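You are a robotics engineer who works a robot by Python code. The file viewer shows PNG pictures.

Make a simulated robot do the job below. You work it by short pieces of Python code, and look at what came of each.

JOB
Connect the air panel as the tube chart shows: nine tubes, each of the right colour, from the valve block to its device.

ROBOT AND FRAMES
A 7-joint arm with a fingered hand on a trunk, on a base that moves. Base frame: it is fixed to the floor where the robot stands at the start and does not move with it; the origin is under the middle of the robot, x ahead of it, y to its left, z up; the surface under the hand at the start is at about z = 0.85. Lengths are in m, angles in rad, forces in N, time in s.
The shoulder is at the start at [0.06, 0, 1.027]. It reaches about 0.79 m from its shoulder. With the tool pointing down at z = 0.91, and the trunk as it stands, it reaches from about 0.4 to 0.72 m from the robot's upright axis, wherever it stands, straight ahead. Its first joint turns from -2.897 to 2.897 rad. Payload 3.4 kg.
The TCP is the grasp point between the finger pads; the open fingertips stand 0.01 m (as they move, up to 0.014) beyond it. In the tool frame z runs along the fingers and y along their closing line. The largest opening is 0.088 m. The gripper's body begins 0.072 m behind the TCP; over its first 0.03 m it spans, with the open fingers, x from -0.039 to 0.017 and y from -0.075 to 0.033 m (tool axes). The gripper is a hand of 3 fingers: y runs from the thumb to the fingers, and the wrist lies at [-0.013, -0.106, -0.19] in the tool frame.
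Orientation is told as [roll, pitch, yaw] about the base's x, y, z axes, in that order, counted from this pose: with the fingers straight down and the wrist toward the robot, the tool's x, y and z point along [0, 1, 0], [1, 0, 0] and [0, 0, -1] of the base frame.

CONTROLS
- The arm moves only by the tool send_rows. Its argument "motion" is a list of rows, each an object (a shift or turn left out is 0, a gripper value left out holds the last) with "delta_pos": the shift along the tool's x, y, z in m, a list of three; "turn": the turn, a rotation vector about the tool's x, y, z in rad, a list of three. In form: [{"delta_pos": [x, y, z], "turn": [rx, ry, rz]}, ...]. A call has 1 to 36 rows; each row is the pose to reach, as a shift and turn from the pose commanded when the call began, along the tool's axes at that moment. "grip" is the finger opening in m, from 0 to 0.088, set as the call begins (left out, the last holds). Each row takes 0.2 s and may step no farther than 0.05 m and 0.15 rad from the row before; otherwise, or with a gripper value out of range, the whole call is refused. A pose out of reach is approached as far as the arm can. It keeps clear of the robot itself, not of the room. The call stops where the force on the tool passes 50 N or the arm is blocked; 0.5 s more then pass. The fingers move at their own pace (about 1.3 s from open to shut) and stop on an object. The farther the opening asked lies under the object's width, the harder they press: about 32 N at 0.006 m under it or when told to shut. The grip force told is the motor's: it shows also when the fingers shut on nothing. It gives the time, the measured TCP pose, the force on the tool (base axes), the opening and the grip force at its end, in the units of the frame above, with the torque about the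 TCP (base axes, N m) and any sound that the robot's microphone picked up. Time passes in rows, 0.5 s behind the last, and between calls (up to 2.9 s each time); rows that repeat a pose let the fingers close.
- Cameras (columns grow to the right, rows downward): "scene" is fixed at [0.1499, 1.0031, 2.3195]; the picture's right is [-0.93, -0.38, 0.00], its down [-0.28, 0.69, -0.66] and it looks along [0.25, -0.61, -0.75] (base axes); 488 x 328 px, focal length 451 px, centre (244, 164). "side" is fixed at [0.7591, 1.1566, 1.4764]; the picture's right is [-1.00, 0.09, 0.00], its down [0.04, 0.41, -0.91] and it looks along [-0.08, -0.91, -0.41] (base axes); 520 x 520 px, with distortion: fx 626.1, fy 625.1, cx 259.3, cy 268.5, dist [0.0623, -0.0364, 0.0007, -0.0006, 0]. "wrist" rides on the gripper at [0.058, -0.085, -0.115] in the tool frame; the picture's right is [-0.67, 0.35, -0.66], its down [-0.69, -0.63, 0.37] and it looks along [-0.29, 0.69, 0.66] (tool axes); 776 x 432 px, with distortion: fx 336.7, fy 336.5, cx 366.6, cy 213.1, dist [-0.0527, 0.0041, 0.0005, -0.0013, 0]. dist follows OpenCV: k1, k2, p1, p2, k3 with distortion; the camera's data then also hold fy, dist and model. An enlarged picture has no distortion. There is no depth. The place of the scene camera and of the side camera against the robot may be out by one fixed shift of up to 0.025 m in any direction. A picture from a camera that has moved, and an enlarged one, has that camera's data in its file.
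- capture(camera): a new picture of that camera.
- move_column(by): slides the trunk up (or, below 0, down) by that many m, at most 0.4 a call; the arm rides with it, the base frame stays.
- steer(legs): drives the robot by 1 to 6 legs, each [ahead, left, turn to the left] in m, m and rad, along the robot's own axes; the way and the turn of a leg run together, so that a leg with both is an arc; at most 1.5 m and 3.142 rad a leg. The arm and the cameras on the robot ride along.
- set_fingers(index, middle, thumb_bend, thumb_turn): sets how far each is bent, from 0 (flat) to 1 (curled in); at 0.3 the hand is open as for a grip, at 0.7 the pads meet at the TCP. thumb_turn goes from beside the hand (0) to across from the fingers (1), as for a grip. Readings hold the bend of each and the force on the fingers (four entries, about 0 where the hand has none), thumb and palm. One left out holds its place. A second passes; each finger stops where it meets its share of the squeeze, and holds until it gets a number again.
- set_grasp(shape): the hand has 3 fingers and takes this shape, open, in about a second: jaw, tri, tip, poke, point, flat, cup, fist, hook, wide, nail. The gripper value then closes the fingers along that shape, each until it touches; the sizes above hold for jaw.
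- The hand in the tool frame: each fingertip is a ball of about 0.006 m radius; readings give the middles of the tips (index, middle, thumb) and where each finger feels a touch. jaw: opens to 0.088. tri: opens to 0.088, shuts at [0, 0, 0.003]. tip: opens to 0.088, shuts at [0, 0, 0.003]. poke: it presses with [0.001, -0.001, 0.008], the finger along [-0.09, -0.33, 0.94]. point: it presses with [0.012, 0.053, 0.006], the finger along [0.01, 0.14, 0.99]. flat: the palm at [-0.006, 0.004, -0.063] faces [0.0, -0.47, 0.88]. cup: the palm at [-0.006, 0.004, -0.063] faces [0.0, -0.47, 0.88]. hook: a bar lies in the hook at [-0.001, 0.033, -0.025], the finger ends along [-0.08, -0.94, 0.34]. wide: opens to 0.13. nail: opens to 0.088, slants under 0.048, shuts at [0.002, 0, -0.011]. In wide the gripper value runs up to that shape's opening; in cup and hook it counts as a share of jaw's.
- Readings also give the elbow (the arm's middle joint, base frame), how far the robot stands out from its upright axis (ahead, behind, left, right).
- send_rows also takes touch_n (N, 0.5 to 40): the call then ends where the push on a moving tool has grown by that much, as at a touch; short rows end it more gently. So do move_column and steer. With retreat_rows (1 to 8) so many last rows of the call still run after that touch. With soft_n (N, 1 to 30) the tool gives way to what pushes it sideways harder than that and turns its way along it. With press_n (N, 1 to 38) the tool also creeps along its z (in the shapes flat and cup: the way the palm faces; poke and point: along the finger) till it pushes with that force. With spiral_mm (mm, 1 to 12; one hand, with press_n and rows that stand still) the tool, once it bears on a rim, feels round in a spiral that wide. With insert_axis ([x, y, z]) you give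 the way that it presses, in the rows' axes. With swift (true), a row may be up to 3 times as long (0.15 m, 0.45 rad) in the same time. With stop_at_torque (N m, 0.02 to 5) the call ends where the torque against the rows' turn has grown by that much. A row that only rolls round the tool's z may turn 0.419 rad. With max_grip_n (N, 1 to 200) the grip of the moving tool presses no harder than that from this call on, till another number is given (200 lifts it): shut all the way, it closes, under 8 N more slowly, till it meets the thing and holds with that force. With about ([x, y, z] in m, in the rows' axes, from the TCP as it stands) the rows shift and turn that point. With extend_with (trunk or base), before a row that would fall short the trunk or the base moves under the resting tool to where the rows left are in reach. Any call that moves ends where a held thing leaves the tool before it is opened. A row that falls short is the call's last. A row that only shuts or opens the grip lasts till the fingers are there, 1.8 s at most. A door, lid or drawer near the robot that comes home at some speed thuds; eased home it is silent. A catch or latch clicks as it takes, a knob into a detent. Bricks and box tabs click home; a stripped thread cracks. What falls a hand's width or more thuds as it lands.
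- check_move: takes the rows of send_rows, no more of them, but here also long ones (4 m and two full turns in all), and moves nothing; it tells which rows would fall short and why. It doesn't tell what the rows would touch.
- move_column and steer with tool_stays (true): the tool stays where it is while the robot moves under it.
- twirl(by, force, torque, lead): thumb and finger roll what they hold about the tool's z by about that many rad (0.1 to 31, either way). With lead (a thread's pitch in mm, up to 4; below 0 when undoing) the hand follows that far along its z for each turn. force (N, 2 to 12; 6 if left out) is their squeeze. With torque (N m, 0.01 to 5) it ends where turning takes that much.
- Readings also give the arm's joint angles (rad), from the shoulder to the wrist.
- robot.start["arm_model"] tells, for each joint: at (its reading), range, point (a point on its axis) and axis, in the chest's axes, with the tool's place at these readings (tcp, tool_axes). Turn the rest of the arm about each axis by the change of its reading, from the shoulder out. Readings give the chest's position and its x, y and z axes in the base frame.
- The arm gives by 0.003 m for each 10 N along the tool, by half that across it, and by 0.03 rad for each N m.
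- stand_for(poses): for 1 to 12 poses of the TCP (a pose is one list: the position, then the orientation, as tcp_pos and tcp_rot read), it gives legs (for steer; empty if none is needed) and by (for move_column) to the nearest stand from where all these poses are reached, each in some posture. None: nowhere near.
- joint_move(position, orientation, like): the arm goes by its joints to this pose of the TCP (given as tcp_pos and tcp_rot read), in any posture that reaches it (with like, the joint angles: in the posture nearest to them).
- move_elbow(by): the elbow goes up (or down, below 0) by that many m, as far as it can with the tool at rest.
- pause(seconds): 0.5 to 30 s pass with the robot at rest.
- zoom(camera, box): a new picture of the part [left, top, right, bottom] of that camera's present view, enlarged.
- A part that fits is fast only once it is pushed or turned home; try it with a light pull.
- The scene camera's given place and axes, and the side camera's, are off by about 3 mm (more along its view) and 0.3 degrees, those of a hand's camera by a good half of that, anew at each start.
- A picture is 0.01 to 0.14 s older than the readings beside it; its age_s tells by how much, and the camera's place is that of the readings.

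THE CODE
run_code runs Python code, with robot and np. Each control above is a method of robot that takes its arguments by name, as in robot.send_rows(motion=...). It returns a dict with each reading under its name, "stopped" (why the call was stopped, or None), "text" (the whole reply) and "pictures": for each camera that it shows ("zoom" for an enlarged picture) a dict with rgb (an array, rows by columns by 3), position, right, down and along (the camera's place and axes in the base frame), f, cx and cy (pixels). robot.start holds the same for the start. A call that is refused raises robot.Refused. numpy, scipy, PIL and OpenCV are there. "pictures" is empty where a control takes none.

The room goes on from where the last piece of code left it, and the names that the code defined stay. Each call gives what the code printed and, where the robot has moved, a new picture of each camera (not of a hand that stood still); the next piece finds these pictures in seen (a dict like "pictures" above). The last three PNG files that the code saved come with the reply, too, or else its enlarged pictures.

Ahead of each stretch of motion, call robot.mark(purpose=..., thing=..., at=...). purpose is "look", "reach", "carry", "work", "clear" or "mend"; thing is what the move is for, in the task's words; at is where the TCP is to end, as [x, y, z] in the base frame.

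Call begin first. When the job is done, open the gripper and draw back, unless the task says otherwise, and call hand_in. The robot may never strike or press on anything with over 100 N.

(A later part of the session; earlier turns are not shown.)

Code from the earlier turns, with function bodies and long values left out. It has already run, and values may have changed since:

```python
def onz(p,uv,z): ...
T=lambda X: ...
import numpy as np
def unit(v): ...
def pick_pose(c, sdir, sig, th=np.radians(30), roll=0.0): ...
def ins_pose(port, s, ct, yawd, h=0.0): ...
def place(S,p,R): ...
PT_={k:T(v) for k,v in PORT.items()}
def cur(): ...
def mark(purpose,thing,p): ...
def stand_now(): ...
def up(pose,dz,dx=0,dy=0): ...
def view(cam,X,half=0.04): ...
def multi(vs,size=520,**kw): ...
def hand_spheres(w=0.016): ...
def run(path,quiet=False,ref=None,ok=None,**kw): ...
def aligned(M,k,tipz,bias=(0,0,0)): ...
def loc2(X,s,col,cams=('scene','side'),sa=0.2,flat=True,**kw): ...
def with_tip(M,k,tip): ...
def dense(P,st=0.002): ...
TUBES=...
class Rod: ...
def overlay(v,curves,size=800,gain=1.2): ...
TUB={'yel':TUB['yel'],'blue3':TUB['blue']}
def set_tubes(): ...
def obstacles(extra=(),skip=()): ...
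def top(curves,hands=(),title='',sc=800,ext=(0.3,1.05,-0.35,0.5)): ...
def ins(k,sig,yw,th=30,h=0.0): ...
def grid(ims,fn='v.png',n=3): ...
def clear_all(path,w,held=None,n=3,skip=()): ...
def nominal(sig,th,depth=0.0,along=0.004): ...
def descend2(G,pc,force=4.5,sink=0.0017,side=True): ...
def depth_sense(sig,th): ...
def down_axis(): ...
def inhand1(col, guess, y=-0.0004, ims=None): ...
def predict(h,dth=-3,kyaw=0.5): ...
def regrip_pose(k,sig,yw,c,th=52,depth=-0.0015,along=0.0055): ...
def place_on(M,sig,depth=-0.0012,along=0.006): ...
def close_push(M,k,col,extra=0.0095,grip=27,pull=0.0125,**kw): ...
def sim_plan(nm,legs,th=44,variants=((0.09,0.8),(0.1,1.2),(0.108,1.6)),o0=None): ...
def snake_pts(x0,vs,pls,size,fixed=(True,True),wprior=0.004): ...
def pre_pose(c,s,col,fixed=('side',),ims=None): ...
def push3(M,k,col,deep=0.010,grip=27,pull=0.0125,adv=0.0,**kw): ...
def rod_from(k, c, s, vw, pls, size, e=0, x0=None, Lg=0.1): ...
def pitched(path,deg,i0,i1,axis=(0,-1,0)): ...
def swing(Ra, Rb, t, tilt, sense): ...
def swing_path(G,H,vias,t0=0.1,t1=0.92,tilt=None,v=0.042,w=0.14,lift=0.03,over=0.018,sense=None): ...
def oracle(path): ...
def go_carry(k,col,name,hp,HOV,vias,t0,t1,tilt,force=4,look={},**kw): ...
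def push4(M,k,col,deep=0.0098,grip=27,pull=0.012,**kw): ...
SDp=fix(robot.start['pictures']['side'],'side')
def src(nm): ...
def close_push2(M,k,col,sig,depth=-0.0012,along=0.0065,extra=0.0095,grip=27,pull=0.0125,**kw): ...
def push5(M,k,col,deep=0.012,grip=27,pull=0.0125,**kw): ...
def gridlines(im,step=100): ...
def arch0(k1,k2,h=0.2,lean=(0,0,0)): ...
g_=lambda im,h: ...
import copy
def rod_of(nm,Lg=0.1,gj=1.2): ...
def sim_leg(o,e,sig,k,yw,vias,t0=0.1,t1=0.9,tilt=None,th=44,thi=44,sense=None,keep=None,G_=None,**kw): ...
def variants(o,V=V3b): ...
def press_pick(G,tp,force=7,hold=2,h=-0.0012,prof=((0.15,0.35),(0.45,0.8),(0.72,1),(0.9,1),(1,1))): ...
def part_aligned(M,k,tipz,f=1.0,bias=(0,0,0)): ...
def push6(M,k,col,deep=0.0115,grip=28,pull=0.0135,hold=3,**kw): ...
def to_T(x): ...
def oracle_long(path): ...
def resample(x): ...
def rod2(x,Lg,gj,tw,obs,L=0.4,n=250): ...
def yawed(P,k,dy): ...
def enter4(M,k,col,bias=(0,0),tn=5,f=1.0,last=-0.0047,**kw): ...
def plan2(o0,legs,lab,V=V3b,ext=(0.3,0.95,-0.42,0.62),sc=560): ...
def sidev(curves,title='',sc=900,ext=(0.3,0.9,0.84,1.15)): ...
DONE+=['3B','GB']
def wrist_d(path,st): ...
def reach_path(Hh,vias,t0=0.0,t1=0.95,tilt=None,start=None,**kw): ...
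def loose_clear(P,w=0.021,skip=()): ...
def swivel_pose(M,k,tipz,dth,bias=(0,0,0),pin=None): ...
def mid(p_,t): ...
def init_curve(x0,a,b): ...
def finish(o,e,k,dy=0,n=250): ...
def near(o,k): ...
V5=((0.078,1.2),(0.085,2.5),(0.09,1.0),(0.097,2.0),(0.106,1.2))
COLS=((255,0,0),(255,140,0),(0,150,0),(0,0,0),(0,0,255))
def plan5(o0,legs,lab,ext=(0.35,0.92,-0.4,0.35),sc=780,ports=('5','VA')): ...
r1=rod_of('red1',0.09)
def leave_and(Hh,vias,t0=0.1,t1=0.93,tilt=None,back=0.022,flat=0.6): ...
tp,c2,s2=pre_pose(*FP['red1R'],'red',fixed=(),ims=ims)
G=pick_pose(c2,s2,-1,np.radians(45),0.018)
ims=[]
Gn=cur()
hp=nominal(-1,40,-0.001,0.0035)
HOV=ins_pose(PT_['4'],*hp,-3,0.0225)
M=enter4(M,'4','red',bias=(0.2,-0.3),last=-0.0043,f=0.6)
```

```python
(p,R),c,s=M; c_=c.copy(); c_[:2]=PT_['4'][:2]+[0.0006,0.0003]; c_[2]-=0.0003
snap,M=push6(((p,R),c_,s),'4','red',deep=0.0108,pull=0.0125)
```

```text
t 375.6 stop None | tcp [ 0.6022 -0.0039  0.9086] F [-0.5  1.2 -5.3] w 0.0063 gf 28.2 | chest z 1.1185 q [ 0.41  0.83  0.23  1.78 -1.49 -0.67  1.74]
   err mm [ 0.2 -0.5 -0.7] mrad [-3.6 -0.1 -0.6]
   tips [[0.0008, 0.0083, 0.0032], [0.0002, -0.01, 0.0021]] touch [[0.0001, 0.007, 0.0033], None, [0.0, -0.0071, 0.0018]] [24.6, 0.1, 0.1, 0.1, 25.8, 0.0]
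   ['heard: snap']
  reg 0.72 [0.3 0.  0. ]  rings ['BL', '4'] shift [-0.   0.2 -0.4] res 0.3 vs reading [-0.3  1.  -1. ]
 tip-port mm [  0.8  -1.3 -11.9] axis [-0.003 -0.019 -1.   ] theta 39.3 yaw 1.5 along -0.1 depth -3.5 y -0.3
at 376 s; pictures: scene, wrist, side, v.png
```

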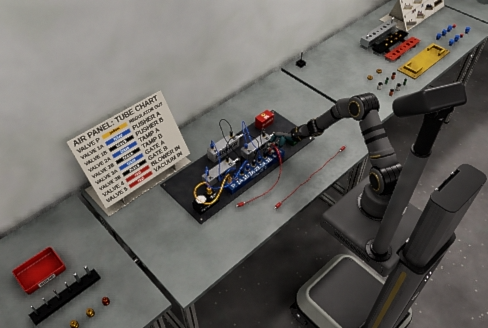

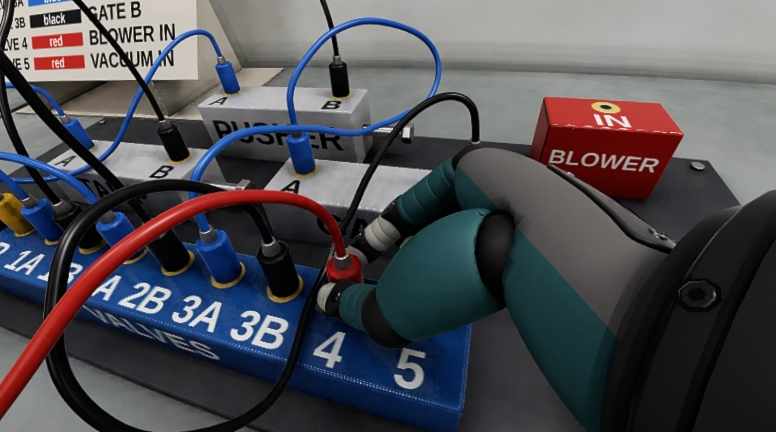

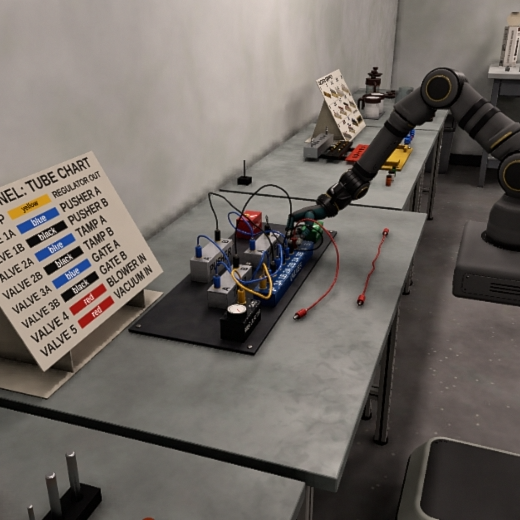

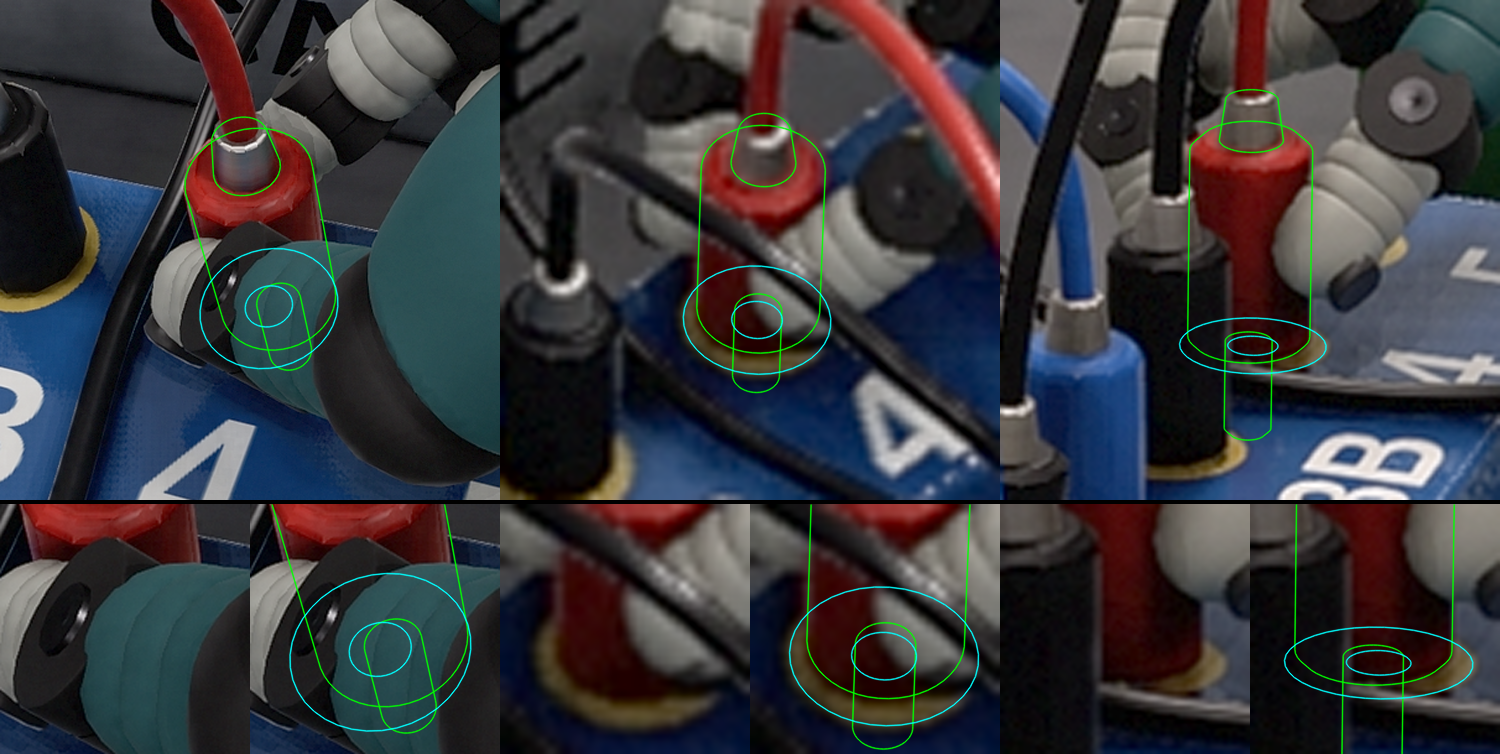

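```python
DONE.append('4')
X_=T(onz(SDp,(301,314),0.8585)); print(X_)
cL,sL,vs=loc2(X_[:2],unit(np.array([0.45,0.9,0])),'red')
vw=[view('scene',[0.52,0.12,0.9],0.17),view('side',[0.52,0.12,0.9],0.15)]
grid([gridlines(overlay(v,[],800,gain=1.4)) for v in vw],n=2); grid(multi(vs,300,plugs=[(cL,sL)],gain=1.4),fn='w.png',n=2)
```

```text
[0.5055 0.2623 0.8585]
plug [0.5063 0.2608 0.8582] [0.3277 0.9448 0.0004]
at 376 s; pictures: v.png, w.png
```

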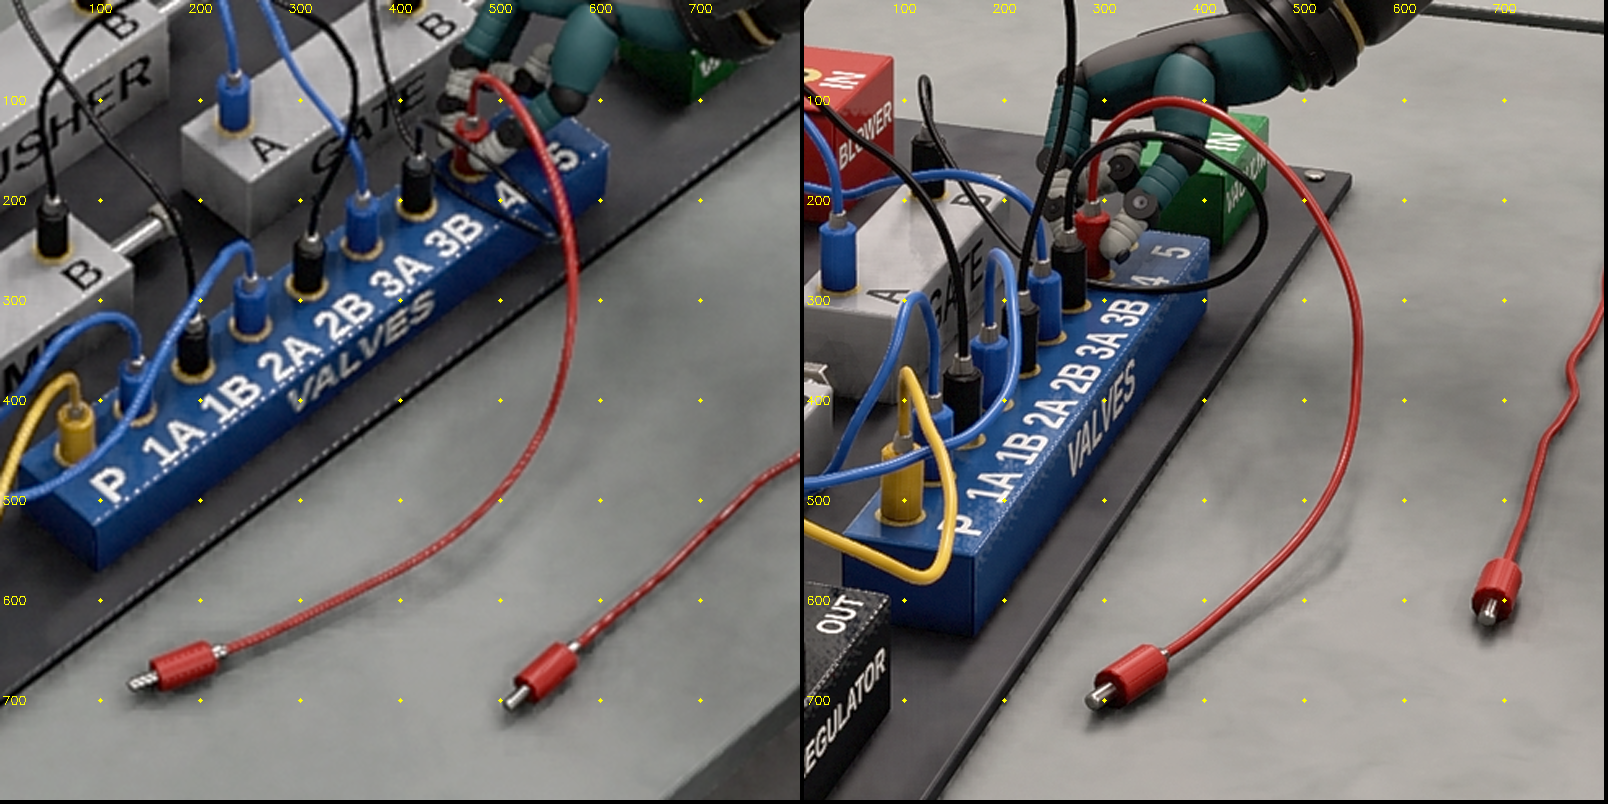

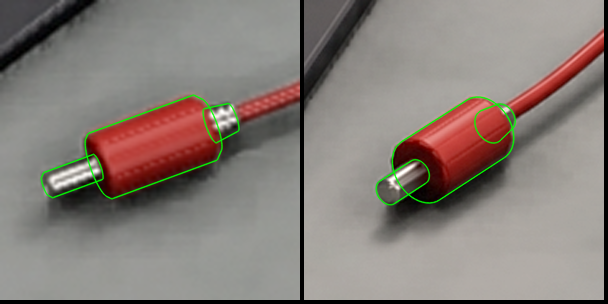

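```python
pls=[[(472,115),(473,88),(483,77),(505,92),(535,140),(560,205),(573,270),(568,350),(545,430),(505,492),(450,540),(380,580),(300,618),(230,648)],
     [(288,205),(290,160),(308,120),(345,102),(390,104),(440,125),(490,170),(530,235),(553,310),(553,390),(535,465),(500,530),(450,585),(400,628),(368,650)]]
oR=rod_from('4',cL,sL,vw,pls,800,e=0,Lg=0.1); xR=oR.x.copy(); TUB['red1']=xR; set_tubes(); print(xR[::3].round(3))
oR.obs=obstacles(skip=('red1',))
for Lg in (0.08,0.09,0.1,0.11):
    q=copy.deepcopy(oR); q.EI=Lg**3
    for i in range(120): q.step()
    print(Lg,(np.linalg.norm(q.x-xR,axis=1).mean()*1e3).round(1),end=' | ')
p,R=cur(); st=stand_now()
G=pick_pose(cL,sL,1,np.radians(46),0.015); PRE=(G[0]-G[1][:,2]*0.02+[0,0,0.017],G[1]); print(clear_all([G],0.021,n=3),loose_clear(G,skip=('red1L','red1R','blk2L','blk2R')))
path1=leave_and(PRE,[(0.585,-0.05,0.975),(0.50,-0.02,1.01),(0.46,0.12,0.985),(0.48,0.21,0.925)],0.1,0.9,None,back=0.026)
print(len(path1),clear_all(path1[2:],0.021),clear_all(path1[5:],0.021),wrist_d(path1,st).min(),oracle(path1+[G]))
for yw in (85,95,105):
    H=ins('BL',1,yw,40,0.02); p3=swing_path(G,H,[(0.47,0.15,0.95),(0.52,-0.1,0.99),(0.70,-0.17,1.0)],0.22,0.9,None); print(yw,len(p3),wrist_d(p3,st).round(2)[::3],wrist_d([H,up(H,-0.035),ins('BL',1,yw,50,-0.01)],st).round(3),oracle_long(path1+[G]+p3+[up(H,-0.035)]),clear_all(p3[2:]+[up(H,-0.028)],0.009,skip=('red1',)))
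```

```text
length 0.403
[[ 0.511  0.273  0.858]
 [ 0.493  0.213  0.856]
 [ 0.482  0.168  0.857]
 [ 0.472  0.124  0.869]
 [ 0.469  0.087  0.897]
 [ 0.481  0.061  0.933]
 [ 0.508  0.039  0.963]
 [ 0.547  0.022  0.979]
 [ 0.588  0.006  0.967]
 [ 0.601 -0.003  0.925]]
0.08 23.5 | 0.09 17.4 | 0.1 11.6 | 0.11 7.6 | ([('table', 1, 'tip', 0), ('plate', 20, 'index', 0), ('valve', 30, 'index', 0)], ('tube', 'red1', 4.5, 'middle', 0)) [(40, 'red2L'), (390, 'red2R')]
15 ([('plug4', 10, 'tip', 0), ('valve', 26, 'tip', 0), ('table', 31, 'tip', 12)], ('tube', 'red1', 16.3, 'tip', 0)) ([('table', 31, 'tip', 9), ('plate', 40, 'tip', 9), ('valve', 41, 'index', 9)], ('tube', 'red1', 25.7, 'tip', 2)) 0.2338527841168893 every row is in reach
85 24 [0.35 0.26 0.25 0.27 0.31 0.38 0.46 0.55] [0.561 0.564 0.586] every row is in reach ([('blow', 4, 'tip', 22), ('vac', 44, 'camera', 22), ('plugGB', 53, 'index', 22)], ('tube', 'blk2', 20.5, 'tip', 5))
95 25 [0.35 0.26 0.24 0.27 0.31 0.38 0.46 0.55 0.59] [0.586 0.589 0.609] would fall short: row 34, 35, 36 (row 34: the arm is stretched; short by 0.013 m and 0.0 rad; no clear posture reaches the last pose from here; it doe ([('blow', 4, 'tip', 23), ('vac', 58, 'camera', 23), ('plugGB', 59, 'index', 23)], ('tube', 'blk2', 20.8, 'tip', 5))
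105 26 [0.35 0.26 0.24 0.27 0.32 0.39 0.46 0.55 0.61] [0.614 0.617 0.635] would fall short: row 33, 34, 35, 36 (row 33: the arm is stretched; short by 0.01 m and 0.035 rad; no clear posture reaches the last pose from here; i ([('blow', 4, 'tip', 24), ('plate', 61, 'tip', 24), ('gate', 65, 'index', 24)], ('tube', 'blk2', 22.2, 'tip', 5))
at 376 s; pictures: scene, wrist, side
```

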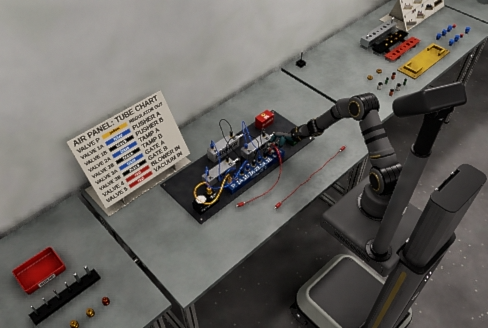

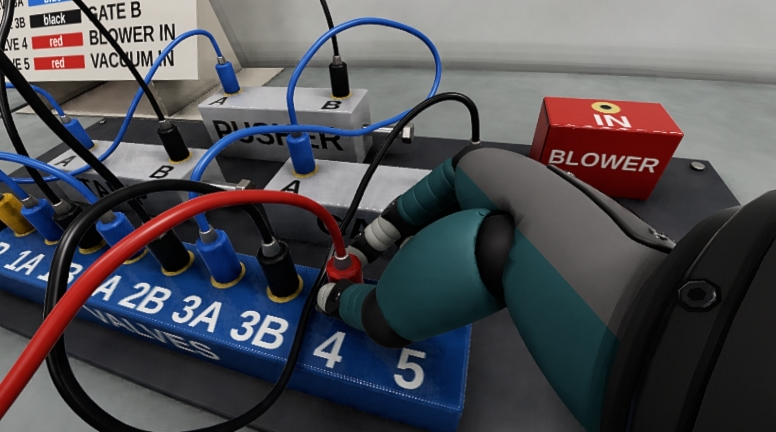

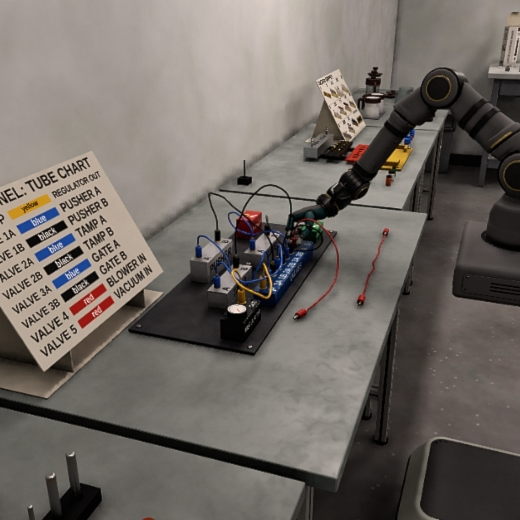

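```python
V5=((0.082,1.5),(0.09,2.5),(0.1,1.0),(0.11,2.0),(0.12,1.2)); ims=[]
for yw,vias,t0,t1 in ((74,[(0.49,0.15,0.97),(0.53,-0.08,1.0),(0.70,-0.17,1.0)],0.08,0.85),(74,[(0.50,0.16,0.99),(0.55,-0.04,1.03),(0.70,-0.15,1.01)],0.08,0.85),(74,[(0.48,0.15,0.96),(0.50,-0.12,0.99),(0.68,-0.21,1.0)],0.05,0.85)):
    H=ins('BL',1,yw,42,0.02); p3=swing_path(G,H,vias,t0,t1,None); print(yw,len(p3),wrist_d(p3,st).min().round(3),wrist_d([H,up(H,-0.035),ins('BL',1,yw,50,-0.01)],st).round(3),oracle_long(path1+[G]+p3+[up(H,-0.035)]),clear_all(p3[2:]+[up(H,-0.028)],0.009,skip=('red1',)))
    cs=[]
    for q,col in zip(variants(oR,V5),COLS):
        keep=[]; q.carry(0,[G]+p3+[up(H,-0.02)],settle=160,keep=keep); cs.append((q.x,col))
        gap=min((np.linalg.norm(dense(x_[3:-1],0.005)[:,None]-place(hand_spheres(0.009),*P)[None,:,:3],axis=2)-hand_spheres(0.009)[None,:,3]).min() for x_,P in zip(keep,p3))
        print('   mid',q.x[14].round(2),'tw',round(np.degrees(q.th)),(near(q,'5')*1e3).round(),'gap hand',round(gap*1e3))
        if col==COLS[2]: cs=[(x_,(190,230,190)) for x_ in keep[::3]]+cs
    ims.append(top(cs,[H],'',sc=800,ext=(0.35,0.92,-0.35,0.35)))
grid(ims,n=3)
```

```text
74 22 0.263 [0.542 0.545 0.564] every row is in reach ([('blow', 4, 'tip', 20), ('vac', 45, 'camera', 20), ('plugGB', 51, 'index', 20)], ('tube', 'blk2', 21.3, 'tip', 5))
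   mid [ 0.76 -0.04  0.9 ] tw 90 [15. 24. 59.] gap hand 18
   mid [ 0.76 -0.05  0.91] tw 69 [16. 18. 62.] gap hand 18
   mid [ 0.76 -0.01  1.02] tw 231 [ 0. 34. 33.] gap hand 17
   mid [ 0.77 -0.03  0.95] tw 124 [15. 24. 64.] gap hand 16
   mid [ 0.7  -0.05  1.07] tw 267 [ 0. 34. 33.] gap hand 16
74 22 0.279 [0.542 0.545 0.564] every row is in reach ([('blow', 4, 'tip', 20), ('vac', 45, 'camera', 20), ('plugGB', 51, 'index', 20)], ('tube', 'blk2', 34.7, 'tip', 6))
   mid [ 0.76 -0.04  0.9 ] tw 90 [15. 24. 59.] gap hand 18
   mid [ 0.76 -0.05  0.91] tw 81 [15. 22. 60.] gap hand 19
   mid [ 0.76 -0.01  1.02] tw 231 [ 0. 34. 33.] gap hand 17
   mid [ 0.77 -0.03  0.95] tw 124 [15. 24. 64.] gap hand 16
   mid [ 0.7  -0.05  1.07] tw 267 [ 0. 34. 33.] gap hand 16
74 22 0.245 [0.542 0.545 0.564] every row is in reach ([('blow', 4, 'tip', 20), ('vac', 45, 'camera', 20), ('plugGB', 51, 'index', 20)], ('tube', 'blk2', 29.7, 'tip', 5))
   mid [ 0.76 -0.04  0.9 ] tw 90 [15. 24. 59.] gap hand 18
   mid [ 0.76 -0.05  0.91] tw 69 [16. 18. 62.] gap hand 18
   mid [ 0.76 -0.01  1.02] tw 231 [ 0. 34. 33.] gap hand 17
   mid [ 0.77 -0.03  0.95] tw 124 [15. 24. 64.] gap hand 16
   mid [ 0.7  -0.05  1.07] tw 267 [ 0. 34. 33.] gap hand 16
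at 376 s; pictures: scene, wrist, side, v.png
```

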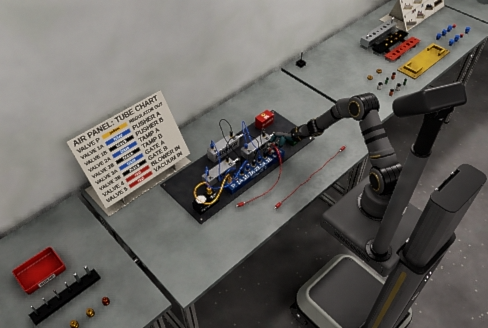

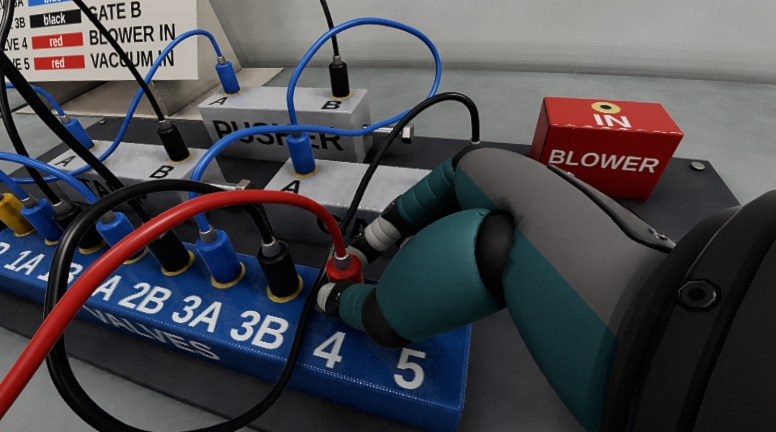

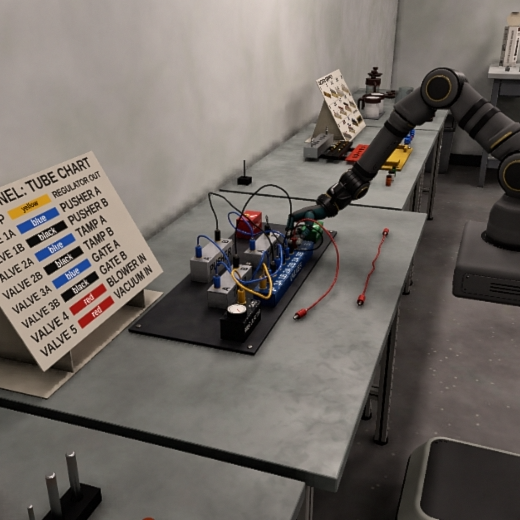

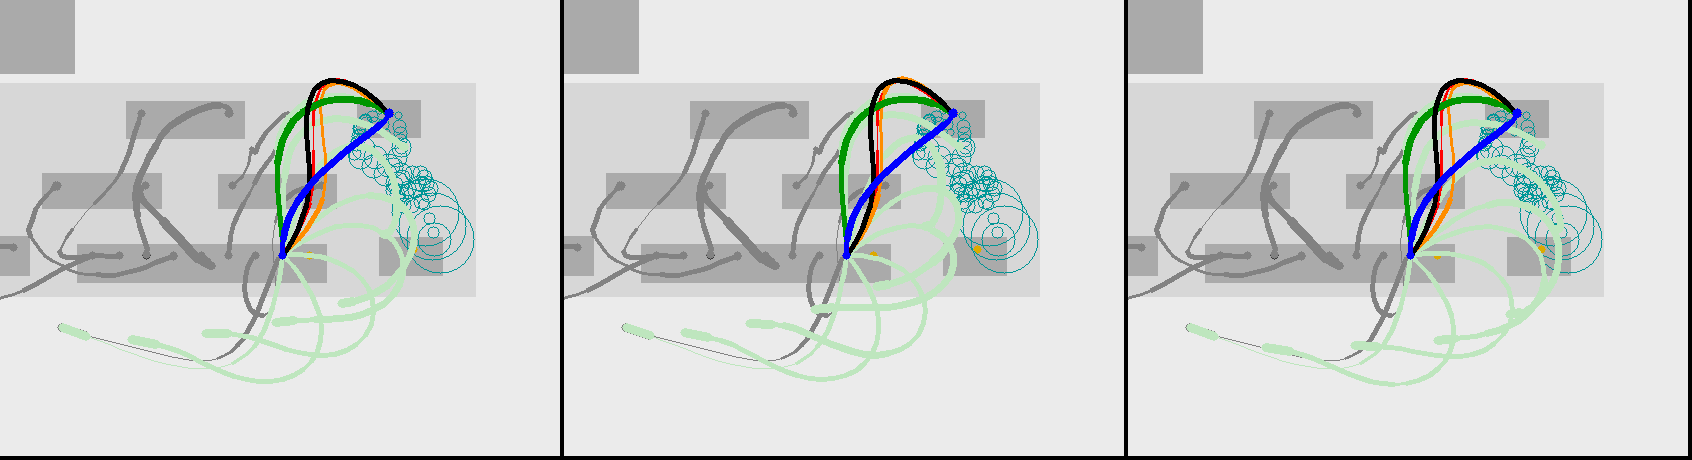

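```python
path1=leave_and(PRE,[(0.585,-0.05,0.975),(0.515,-0.01,1.015),(0.48,0.13,0.985),(0.487,0.215,0.925)],0.1,0.9,None,back=0.026)
print(len(path1),clear_all(path1[5:],0.021),wrist_d(path1,st).min()); t_=oracle(path1+[G]); print(t_); assert t_.startswith('every')
mark('reach','free end of the red tube from valve port 4',G[0])
r=run(path1,grip=0.021)
ims=[]; tp,c2,s2=pre_pose(cL,sL,'red',fixed=('side',),ims=ims); grid(ims,n=2)
```

```text
15 ([('table', 31, 'tip', 9), ('plate', 40, 'tip', 9), ('valve', 41, 'index', 9)], ('tube', 'red1', 25.7, 'tip', 2)) 0.25334967300120537
every row is in reach
t 379.1 stop None | tcp [0.4993 0.2395 0.8918] F [-0.  -0.9  1.1] w 0.0213 gf 0.0 | chest z 1.1187 q [-0.35  0.73  0.32  2.14  0.36 -0.76  0.67]
   err mm [-0.4 -1.5  1. ] mrad [ 4.8 -3.8  2.7]
plug [0.5066 0.2611 0.8585] [0.3185 0.9479 0.0012] hand shift [-1.7  0.5  0.1] plug shift [ 0.3 -0.1]
at 379 s; pictures: scene, wrist, side, v.png
```

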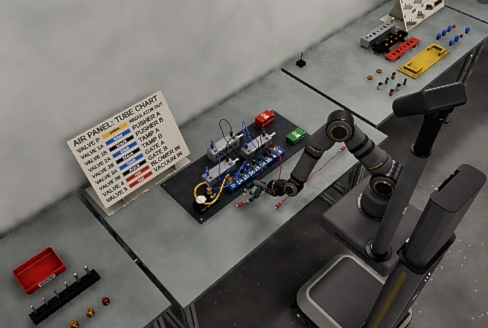

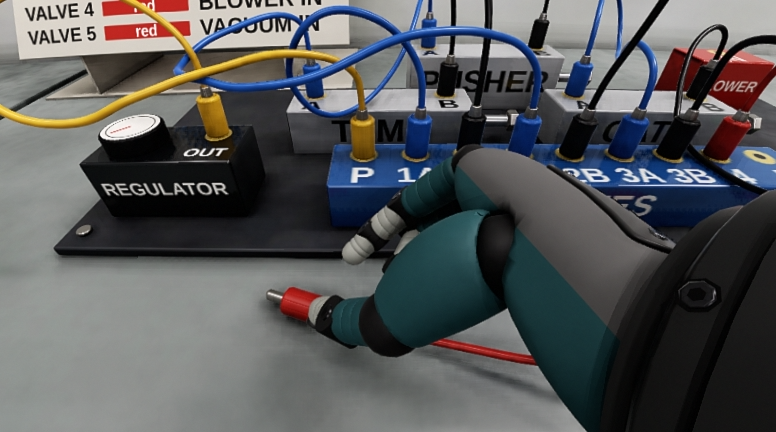

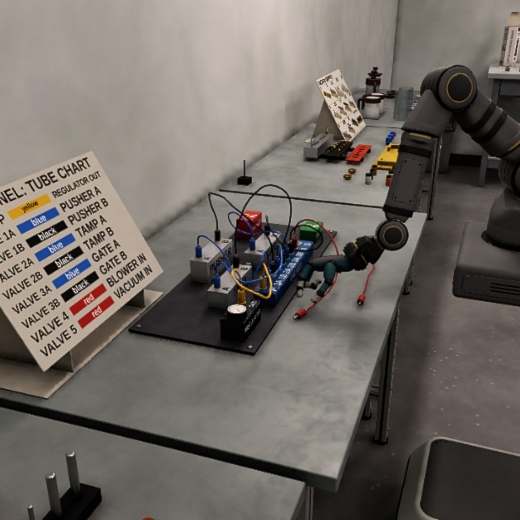

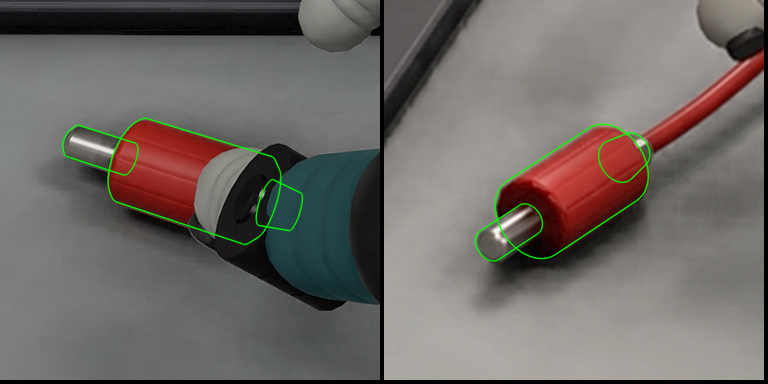

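```python
G=pick_pose(c2+s2*0.0008,s2,1,np.radians(45),0.015)
press_pick(G,tp)
ims=[]; hg=inhand1('red',nominal(1,45,0,0.006),ims=ims); grid(ims,n=1)
```

```text
t 380.4 stop None | tcp [0.5061 0.2564 0.8597] F [-0.9  0.5  0.4] w 0.0215 gf 0.1 | chest z 1.1187 q [-0.4   0.86  0.31  2.03  0.39 -0.78  0.63]
   err mm [0.9 0.8 0.6] mrad [ 1.3 -0.4 -6. ]
   tips [[0.0011, 0.0167, 0.0029], [0.0009, -0.0182, 0.0026]] touch [None, None, [-0.0042, -0.0193, 0.0098]] [0.1, 0.0, 0.0, 0.1, 0.7, 0.1]
t 381.3 stop None | tcp [0.5042 0.2572 0.8586] F [-1.6  0.   3.1] w 0.0126 gf 6.3 | chest z 1.1187 q [-0.41  0.86  0.31  2.02  0.39 -0.78  0.63]
   err mm [-1.9  0.8  1.4] mrad [ 2.8 -4.1  1.1]
   tips [[0.0009, 0.0127, 0.003], [0.0016, -0.0122, 0.0031]] touch [[-0.0005, 0.0077, 0.0034], None, [-0.0011, -0.0091, 0.005]] [4.0, 0.1, 0.0, 0.1, 6.4, 0.0]
in hand: theta 44.2 yaw 1.2 along 2.9 depth -1.4 raw y 1.4 rawdepth 0.5
at 381 s; pictures: scene, wrist, side, v.png
```

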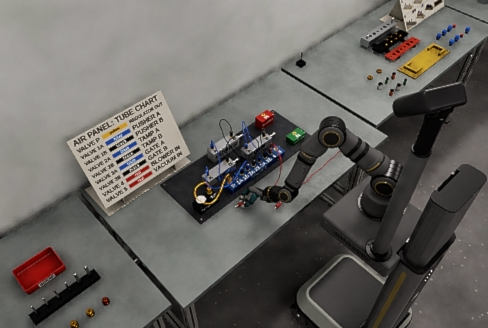

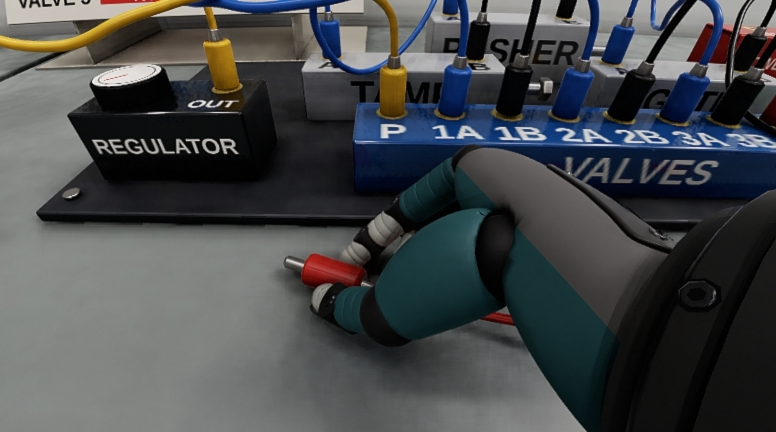

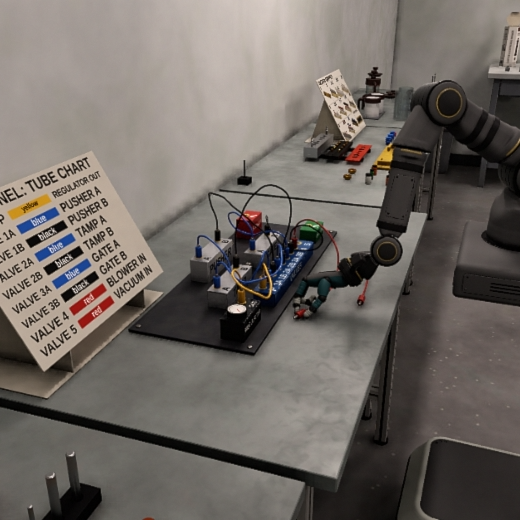

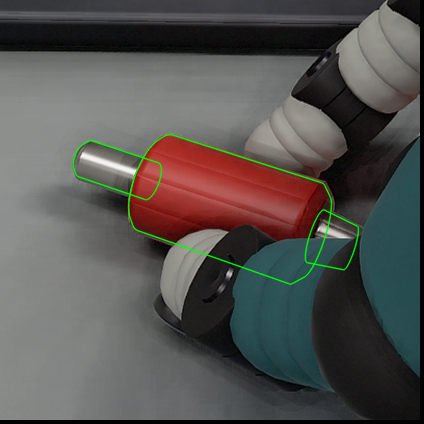

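```python
hp=nominal(1,41,-0.0005,0.0038); HOV=ins_pose(PT_['BL'],*hp,74,0.0215)
M=go_carry('BL','red','red1',hp,HOV,[(0.495,0.16,0.99),(0.545,-0.05,1.03),(0.70,-0.155,1.01)],0.08,0.85,None,force=5.0)
vw=[view('scene',[0.69,-0.05,0.94],0.16),view('side',[0.69,-0.05,0.96],0.15)]
grid([gridlines(overlay(v,[],800,gain=1.4)) for v in vw],fn='w.png',n=2)
```

```text
23 ([('blow', 11, 'tip', 19), ('valve', 67, 'tip', 0), ('plate', 68, 'tip', 19)], ('tube', 'blk2', 36.2, 'tip', 6)) every row is in reach
t 386.5 stop None | tcp [ 0.781  -0.1358  0.9544] F [ 0.2 -0.  -0.2] w 0.0097 gf 3.2 | chest z 1.1185 q [ 0.2   1.14 -0.09  0.89 -1.82 -0.7   0.42]
   err mm [ 4.  -0.2 -0.1] mrad [-4.7  8.9 -2.8]
   tips [[0.0008, 0.0112, 0.0038], [0.0016, -0.0122, 0.0031]] touch [[0.0011, 0.0082, 0.0026], None, [0.0024, -0.0064, 0.0025]] [3.3, 0.0, 0.0, 0.0, 3.4, 0.1]
   sense -1.0
  rings ['BL'] shift [ 1.1 -1.1  1.7] res 0.1 vs reading [ 0.4 -0.   1.1]
 tip-port mm [ 4.   1.4 11.4] axis [-0.013  0.031 -0.999] theta 40.2 yaw 1.7 along 3.2 depth -1.0 y 0.5
at 387 s; pictures: scene, wrist, side, v.png, w.png
```

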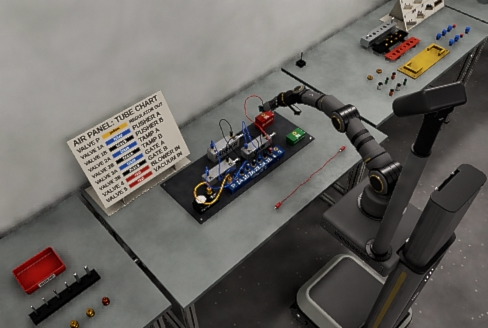

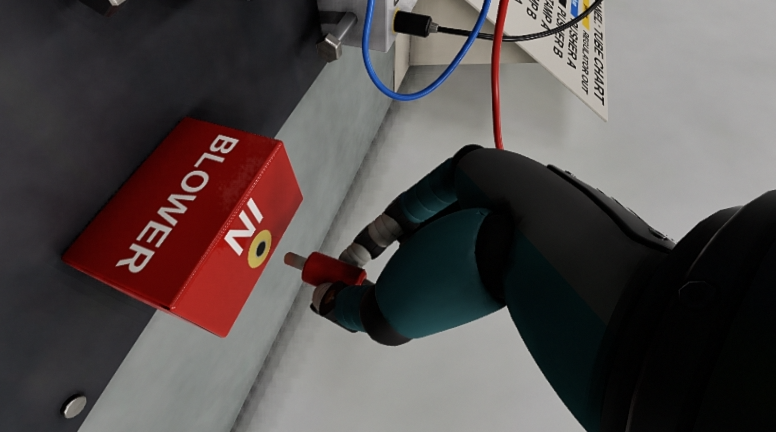

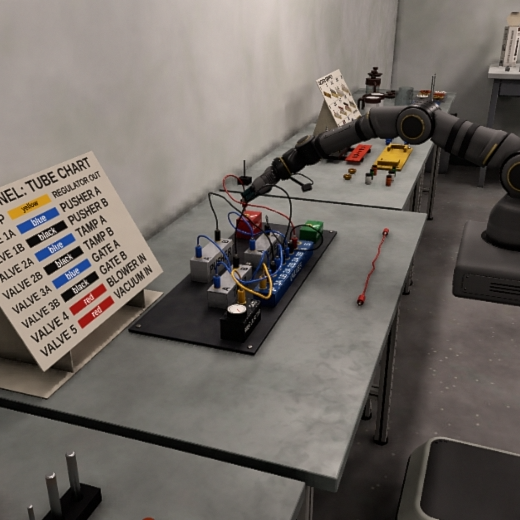

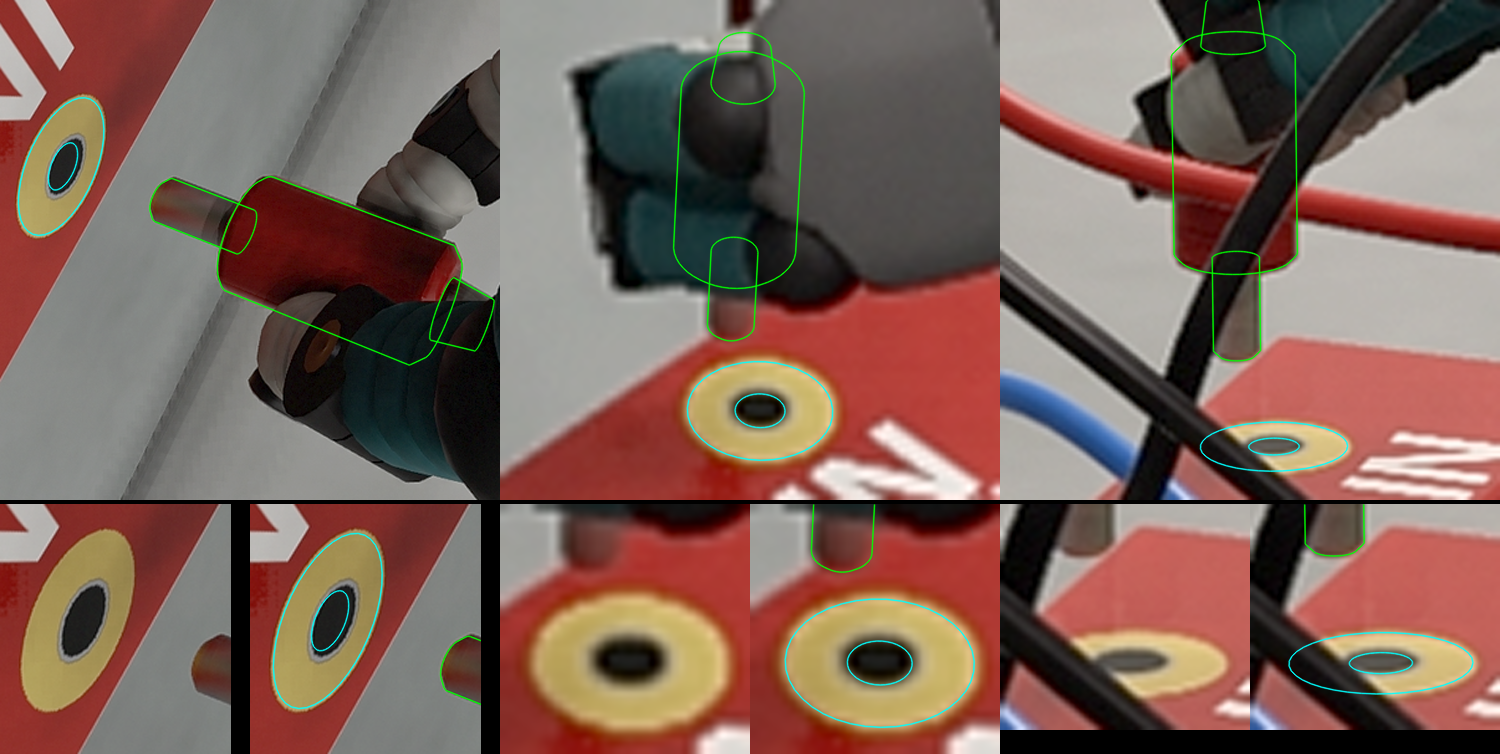

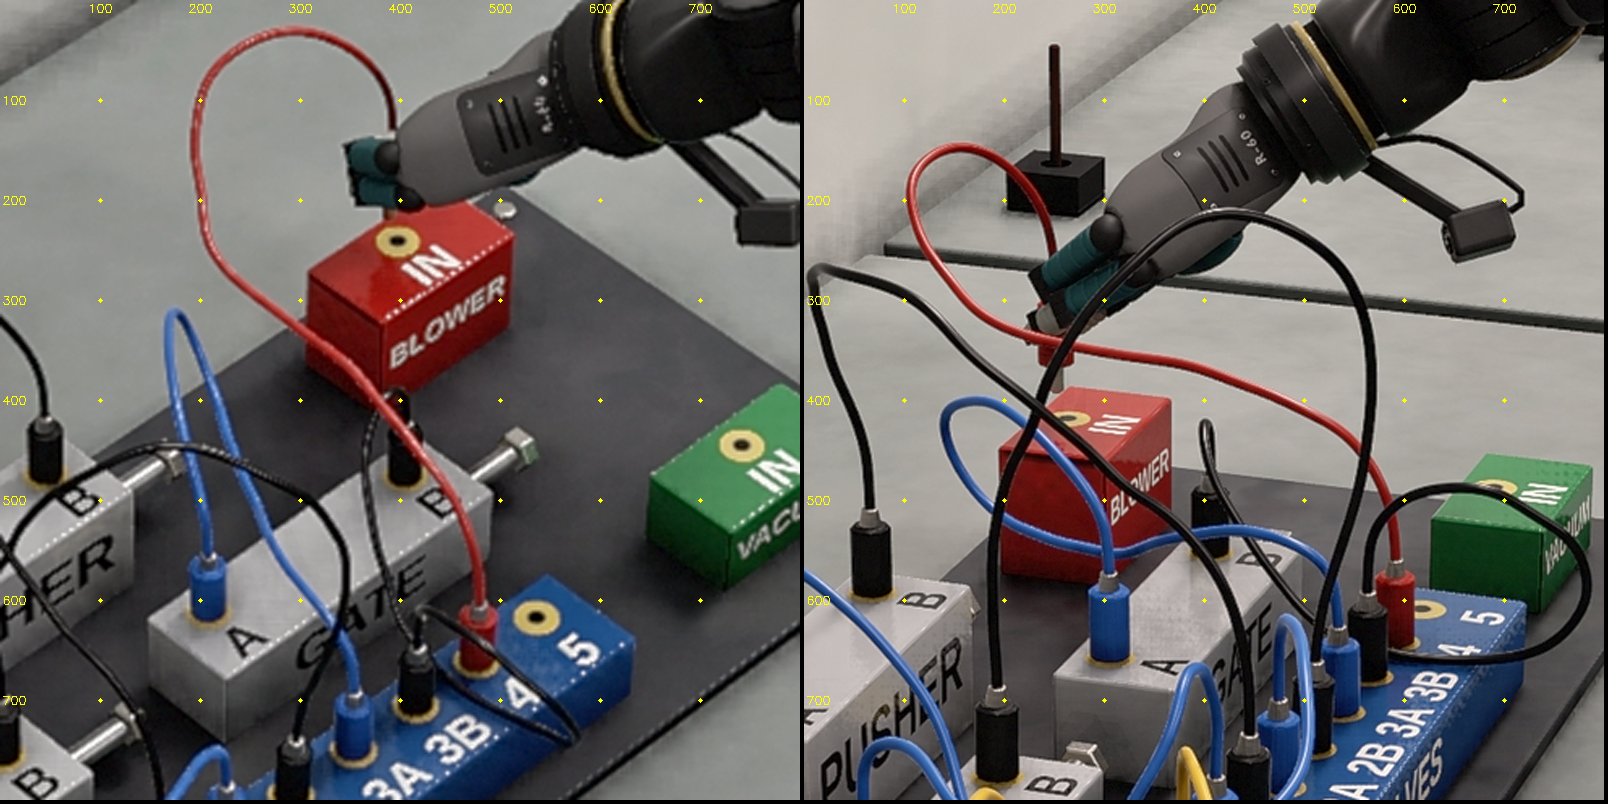

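```python
mark('work','red tube into BLOWER IN',aligned(M,'BL',-0.012)[0])
M=enter4(M,'BL','red',last=-0.0045,f=0.8)
```

```text
t 388.5 stop None | tcp [ 0.775  -0.1365  0.9395] F [ 0.8 -0.2  2.5] w 0.0115 gf 3.2 | chest z 1.1185 q [ 0.21  1.13 -0.06  0.96 -1.78 -0.67  0.3 ]
   err mm [-2.2  0.  -0.1] mrad [-0.2 -5.   8.8]
   tips [[-0.0001, 0.0109, 0.003], [0.0006, -0.0117, 0.0028]] touch [[-0.0009, 0.0077, 0.0033], None, [0.0008, -0.0069, 0.003]] [3.6, 0.0, 0.0, 0.0, 3.5, 0.0]
  rings ['BL'] shift [-0.1 -1.4  0.6] res 0.1 vs reading [0.9 0.7 1.1]
 tip-port mm [-0.1  0.1 -2.6] axis [ 0.025 -0.022 -0.999] theta 41.9 yaw 0.6 along 2.3 depth -0.5 y 0.6
at 389 s; pictures: scene, wrist, side, v.png
```

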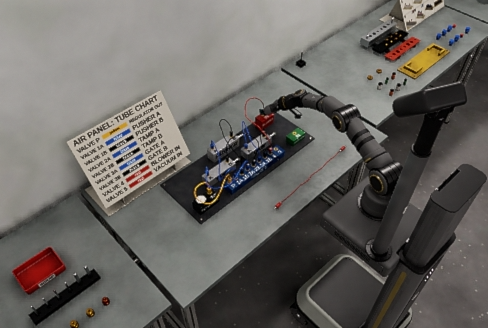

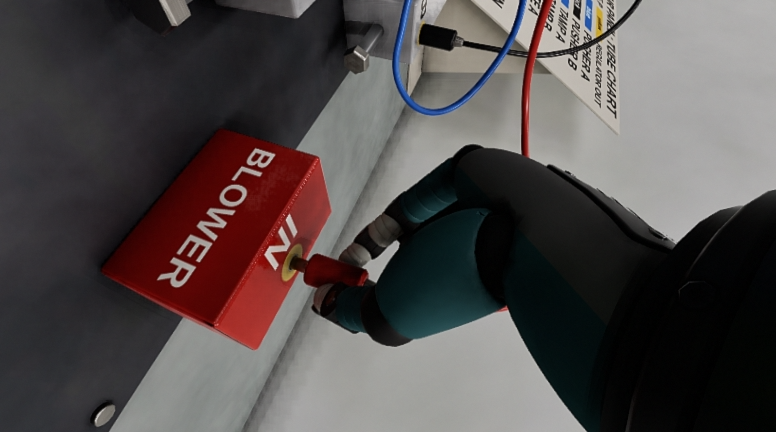

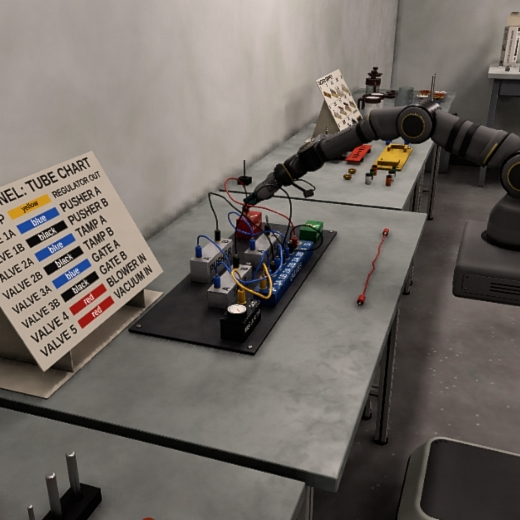

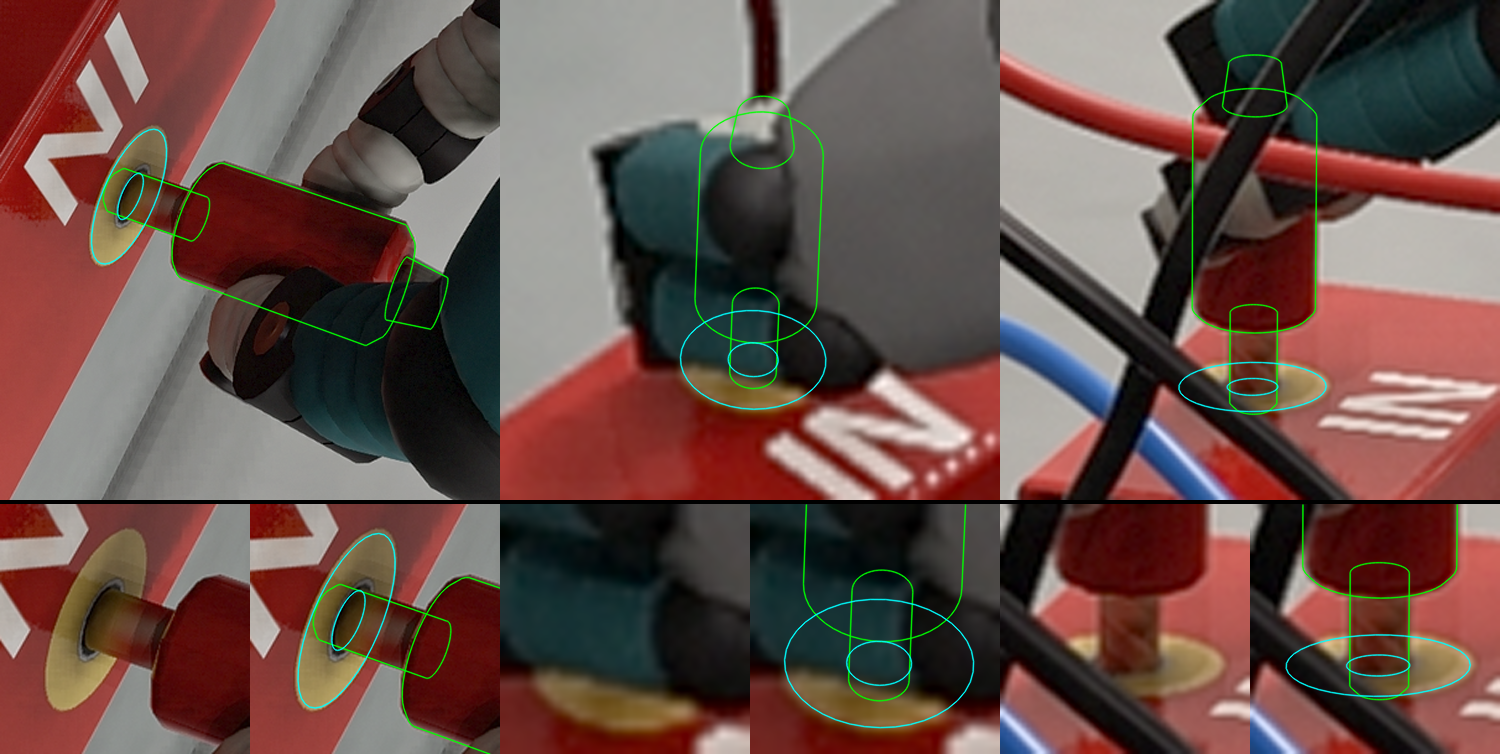

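```python
snap,M=push6(with_tip(M,'BL',(0,0,-2.9)),'BL','red',deep=0.0112,pull=0.0125)
```

```text
t 391.0 stop None | tcp [ 0.7763 -0.1366  0.932 ] F [ 0.5 -0.8  0.3] w 0.0078 gf 12.6 | chest z 1.1184 q [ 0.21  1.16 -0.07  0.94 -1.76 -0.67  0.29]
   err mm [-0.1 -0.5 -0.8] mrad [-0.4  3.2  2.1]
   tips [[0.0008, 0.0113, 0.003], [0.0032, -0.0112, 0.0031]] touch [[0.001, 0.0085, 0.003], None, [0.0017, -0.0071, 0.0041]] [12.3, 0.0, 0.1, 0.1, 12.5, 0.1]
   ['heard: snap']
  reg 0.39 [-3.3 -0.8  0. ]  rings ['BL'] shift [ 0.2 -0.2  1.1] res 0.1 vs reading [-0.3  0.9 -0.9]
 tip-port mm [ -0.8   0.7 -12.2] axis [-0.019 -0.013 -1.   ] theta 39.6 yaw 0.5 along 2.4 depth -0.2 y 1.1
at 391 s; pictures: scene, wrist, side, v.png
```

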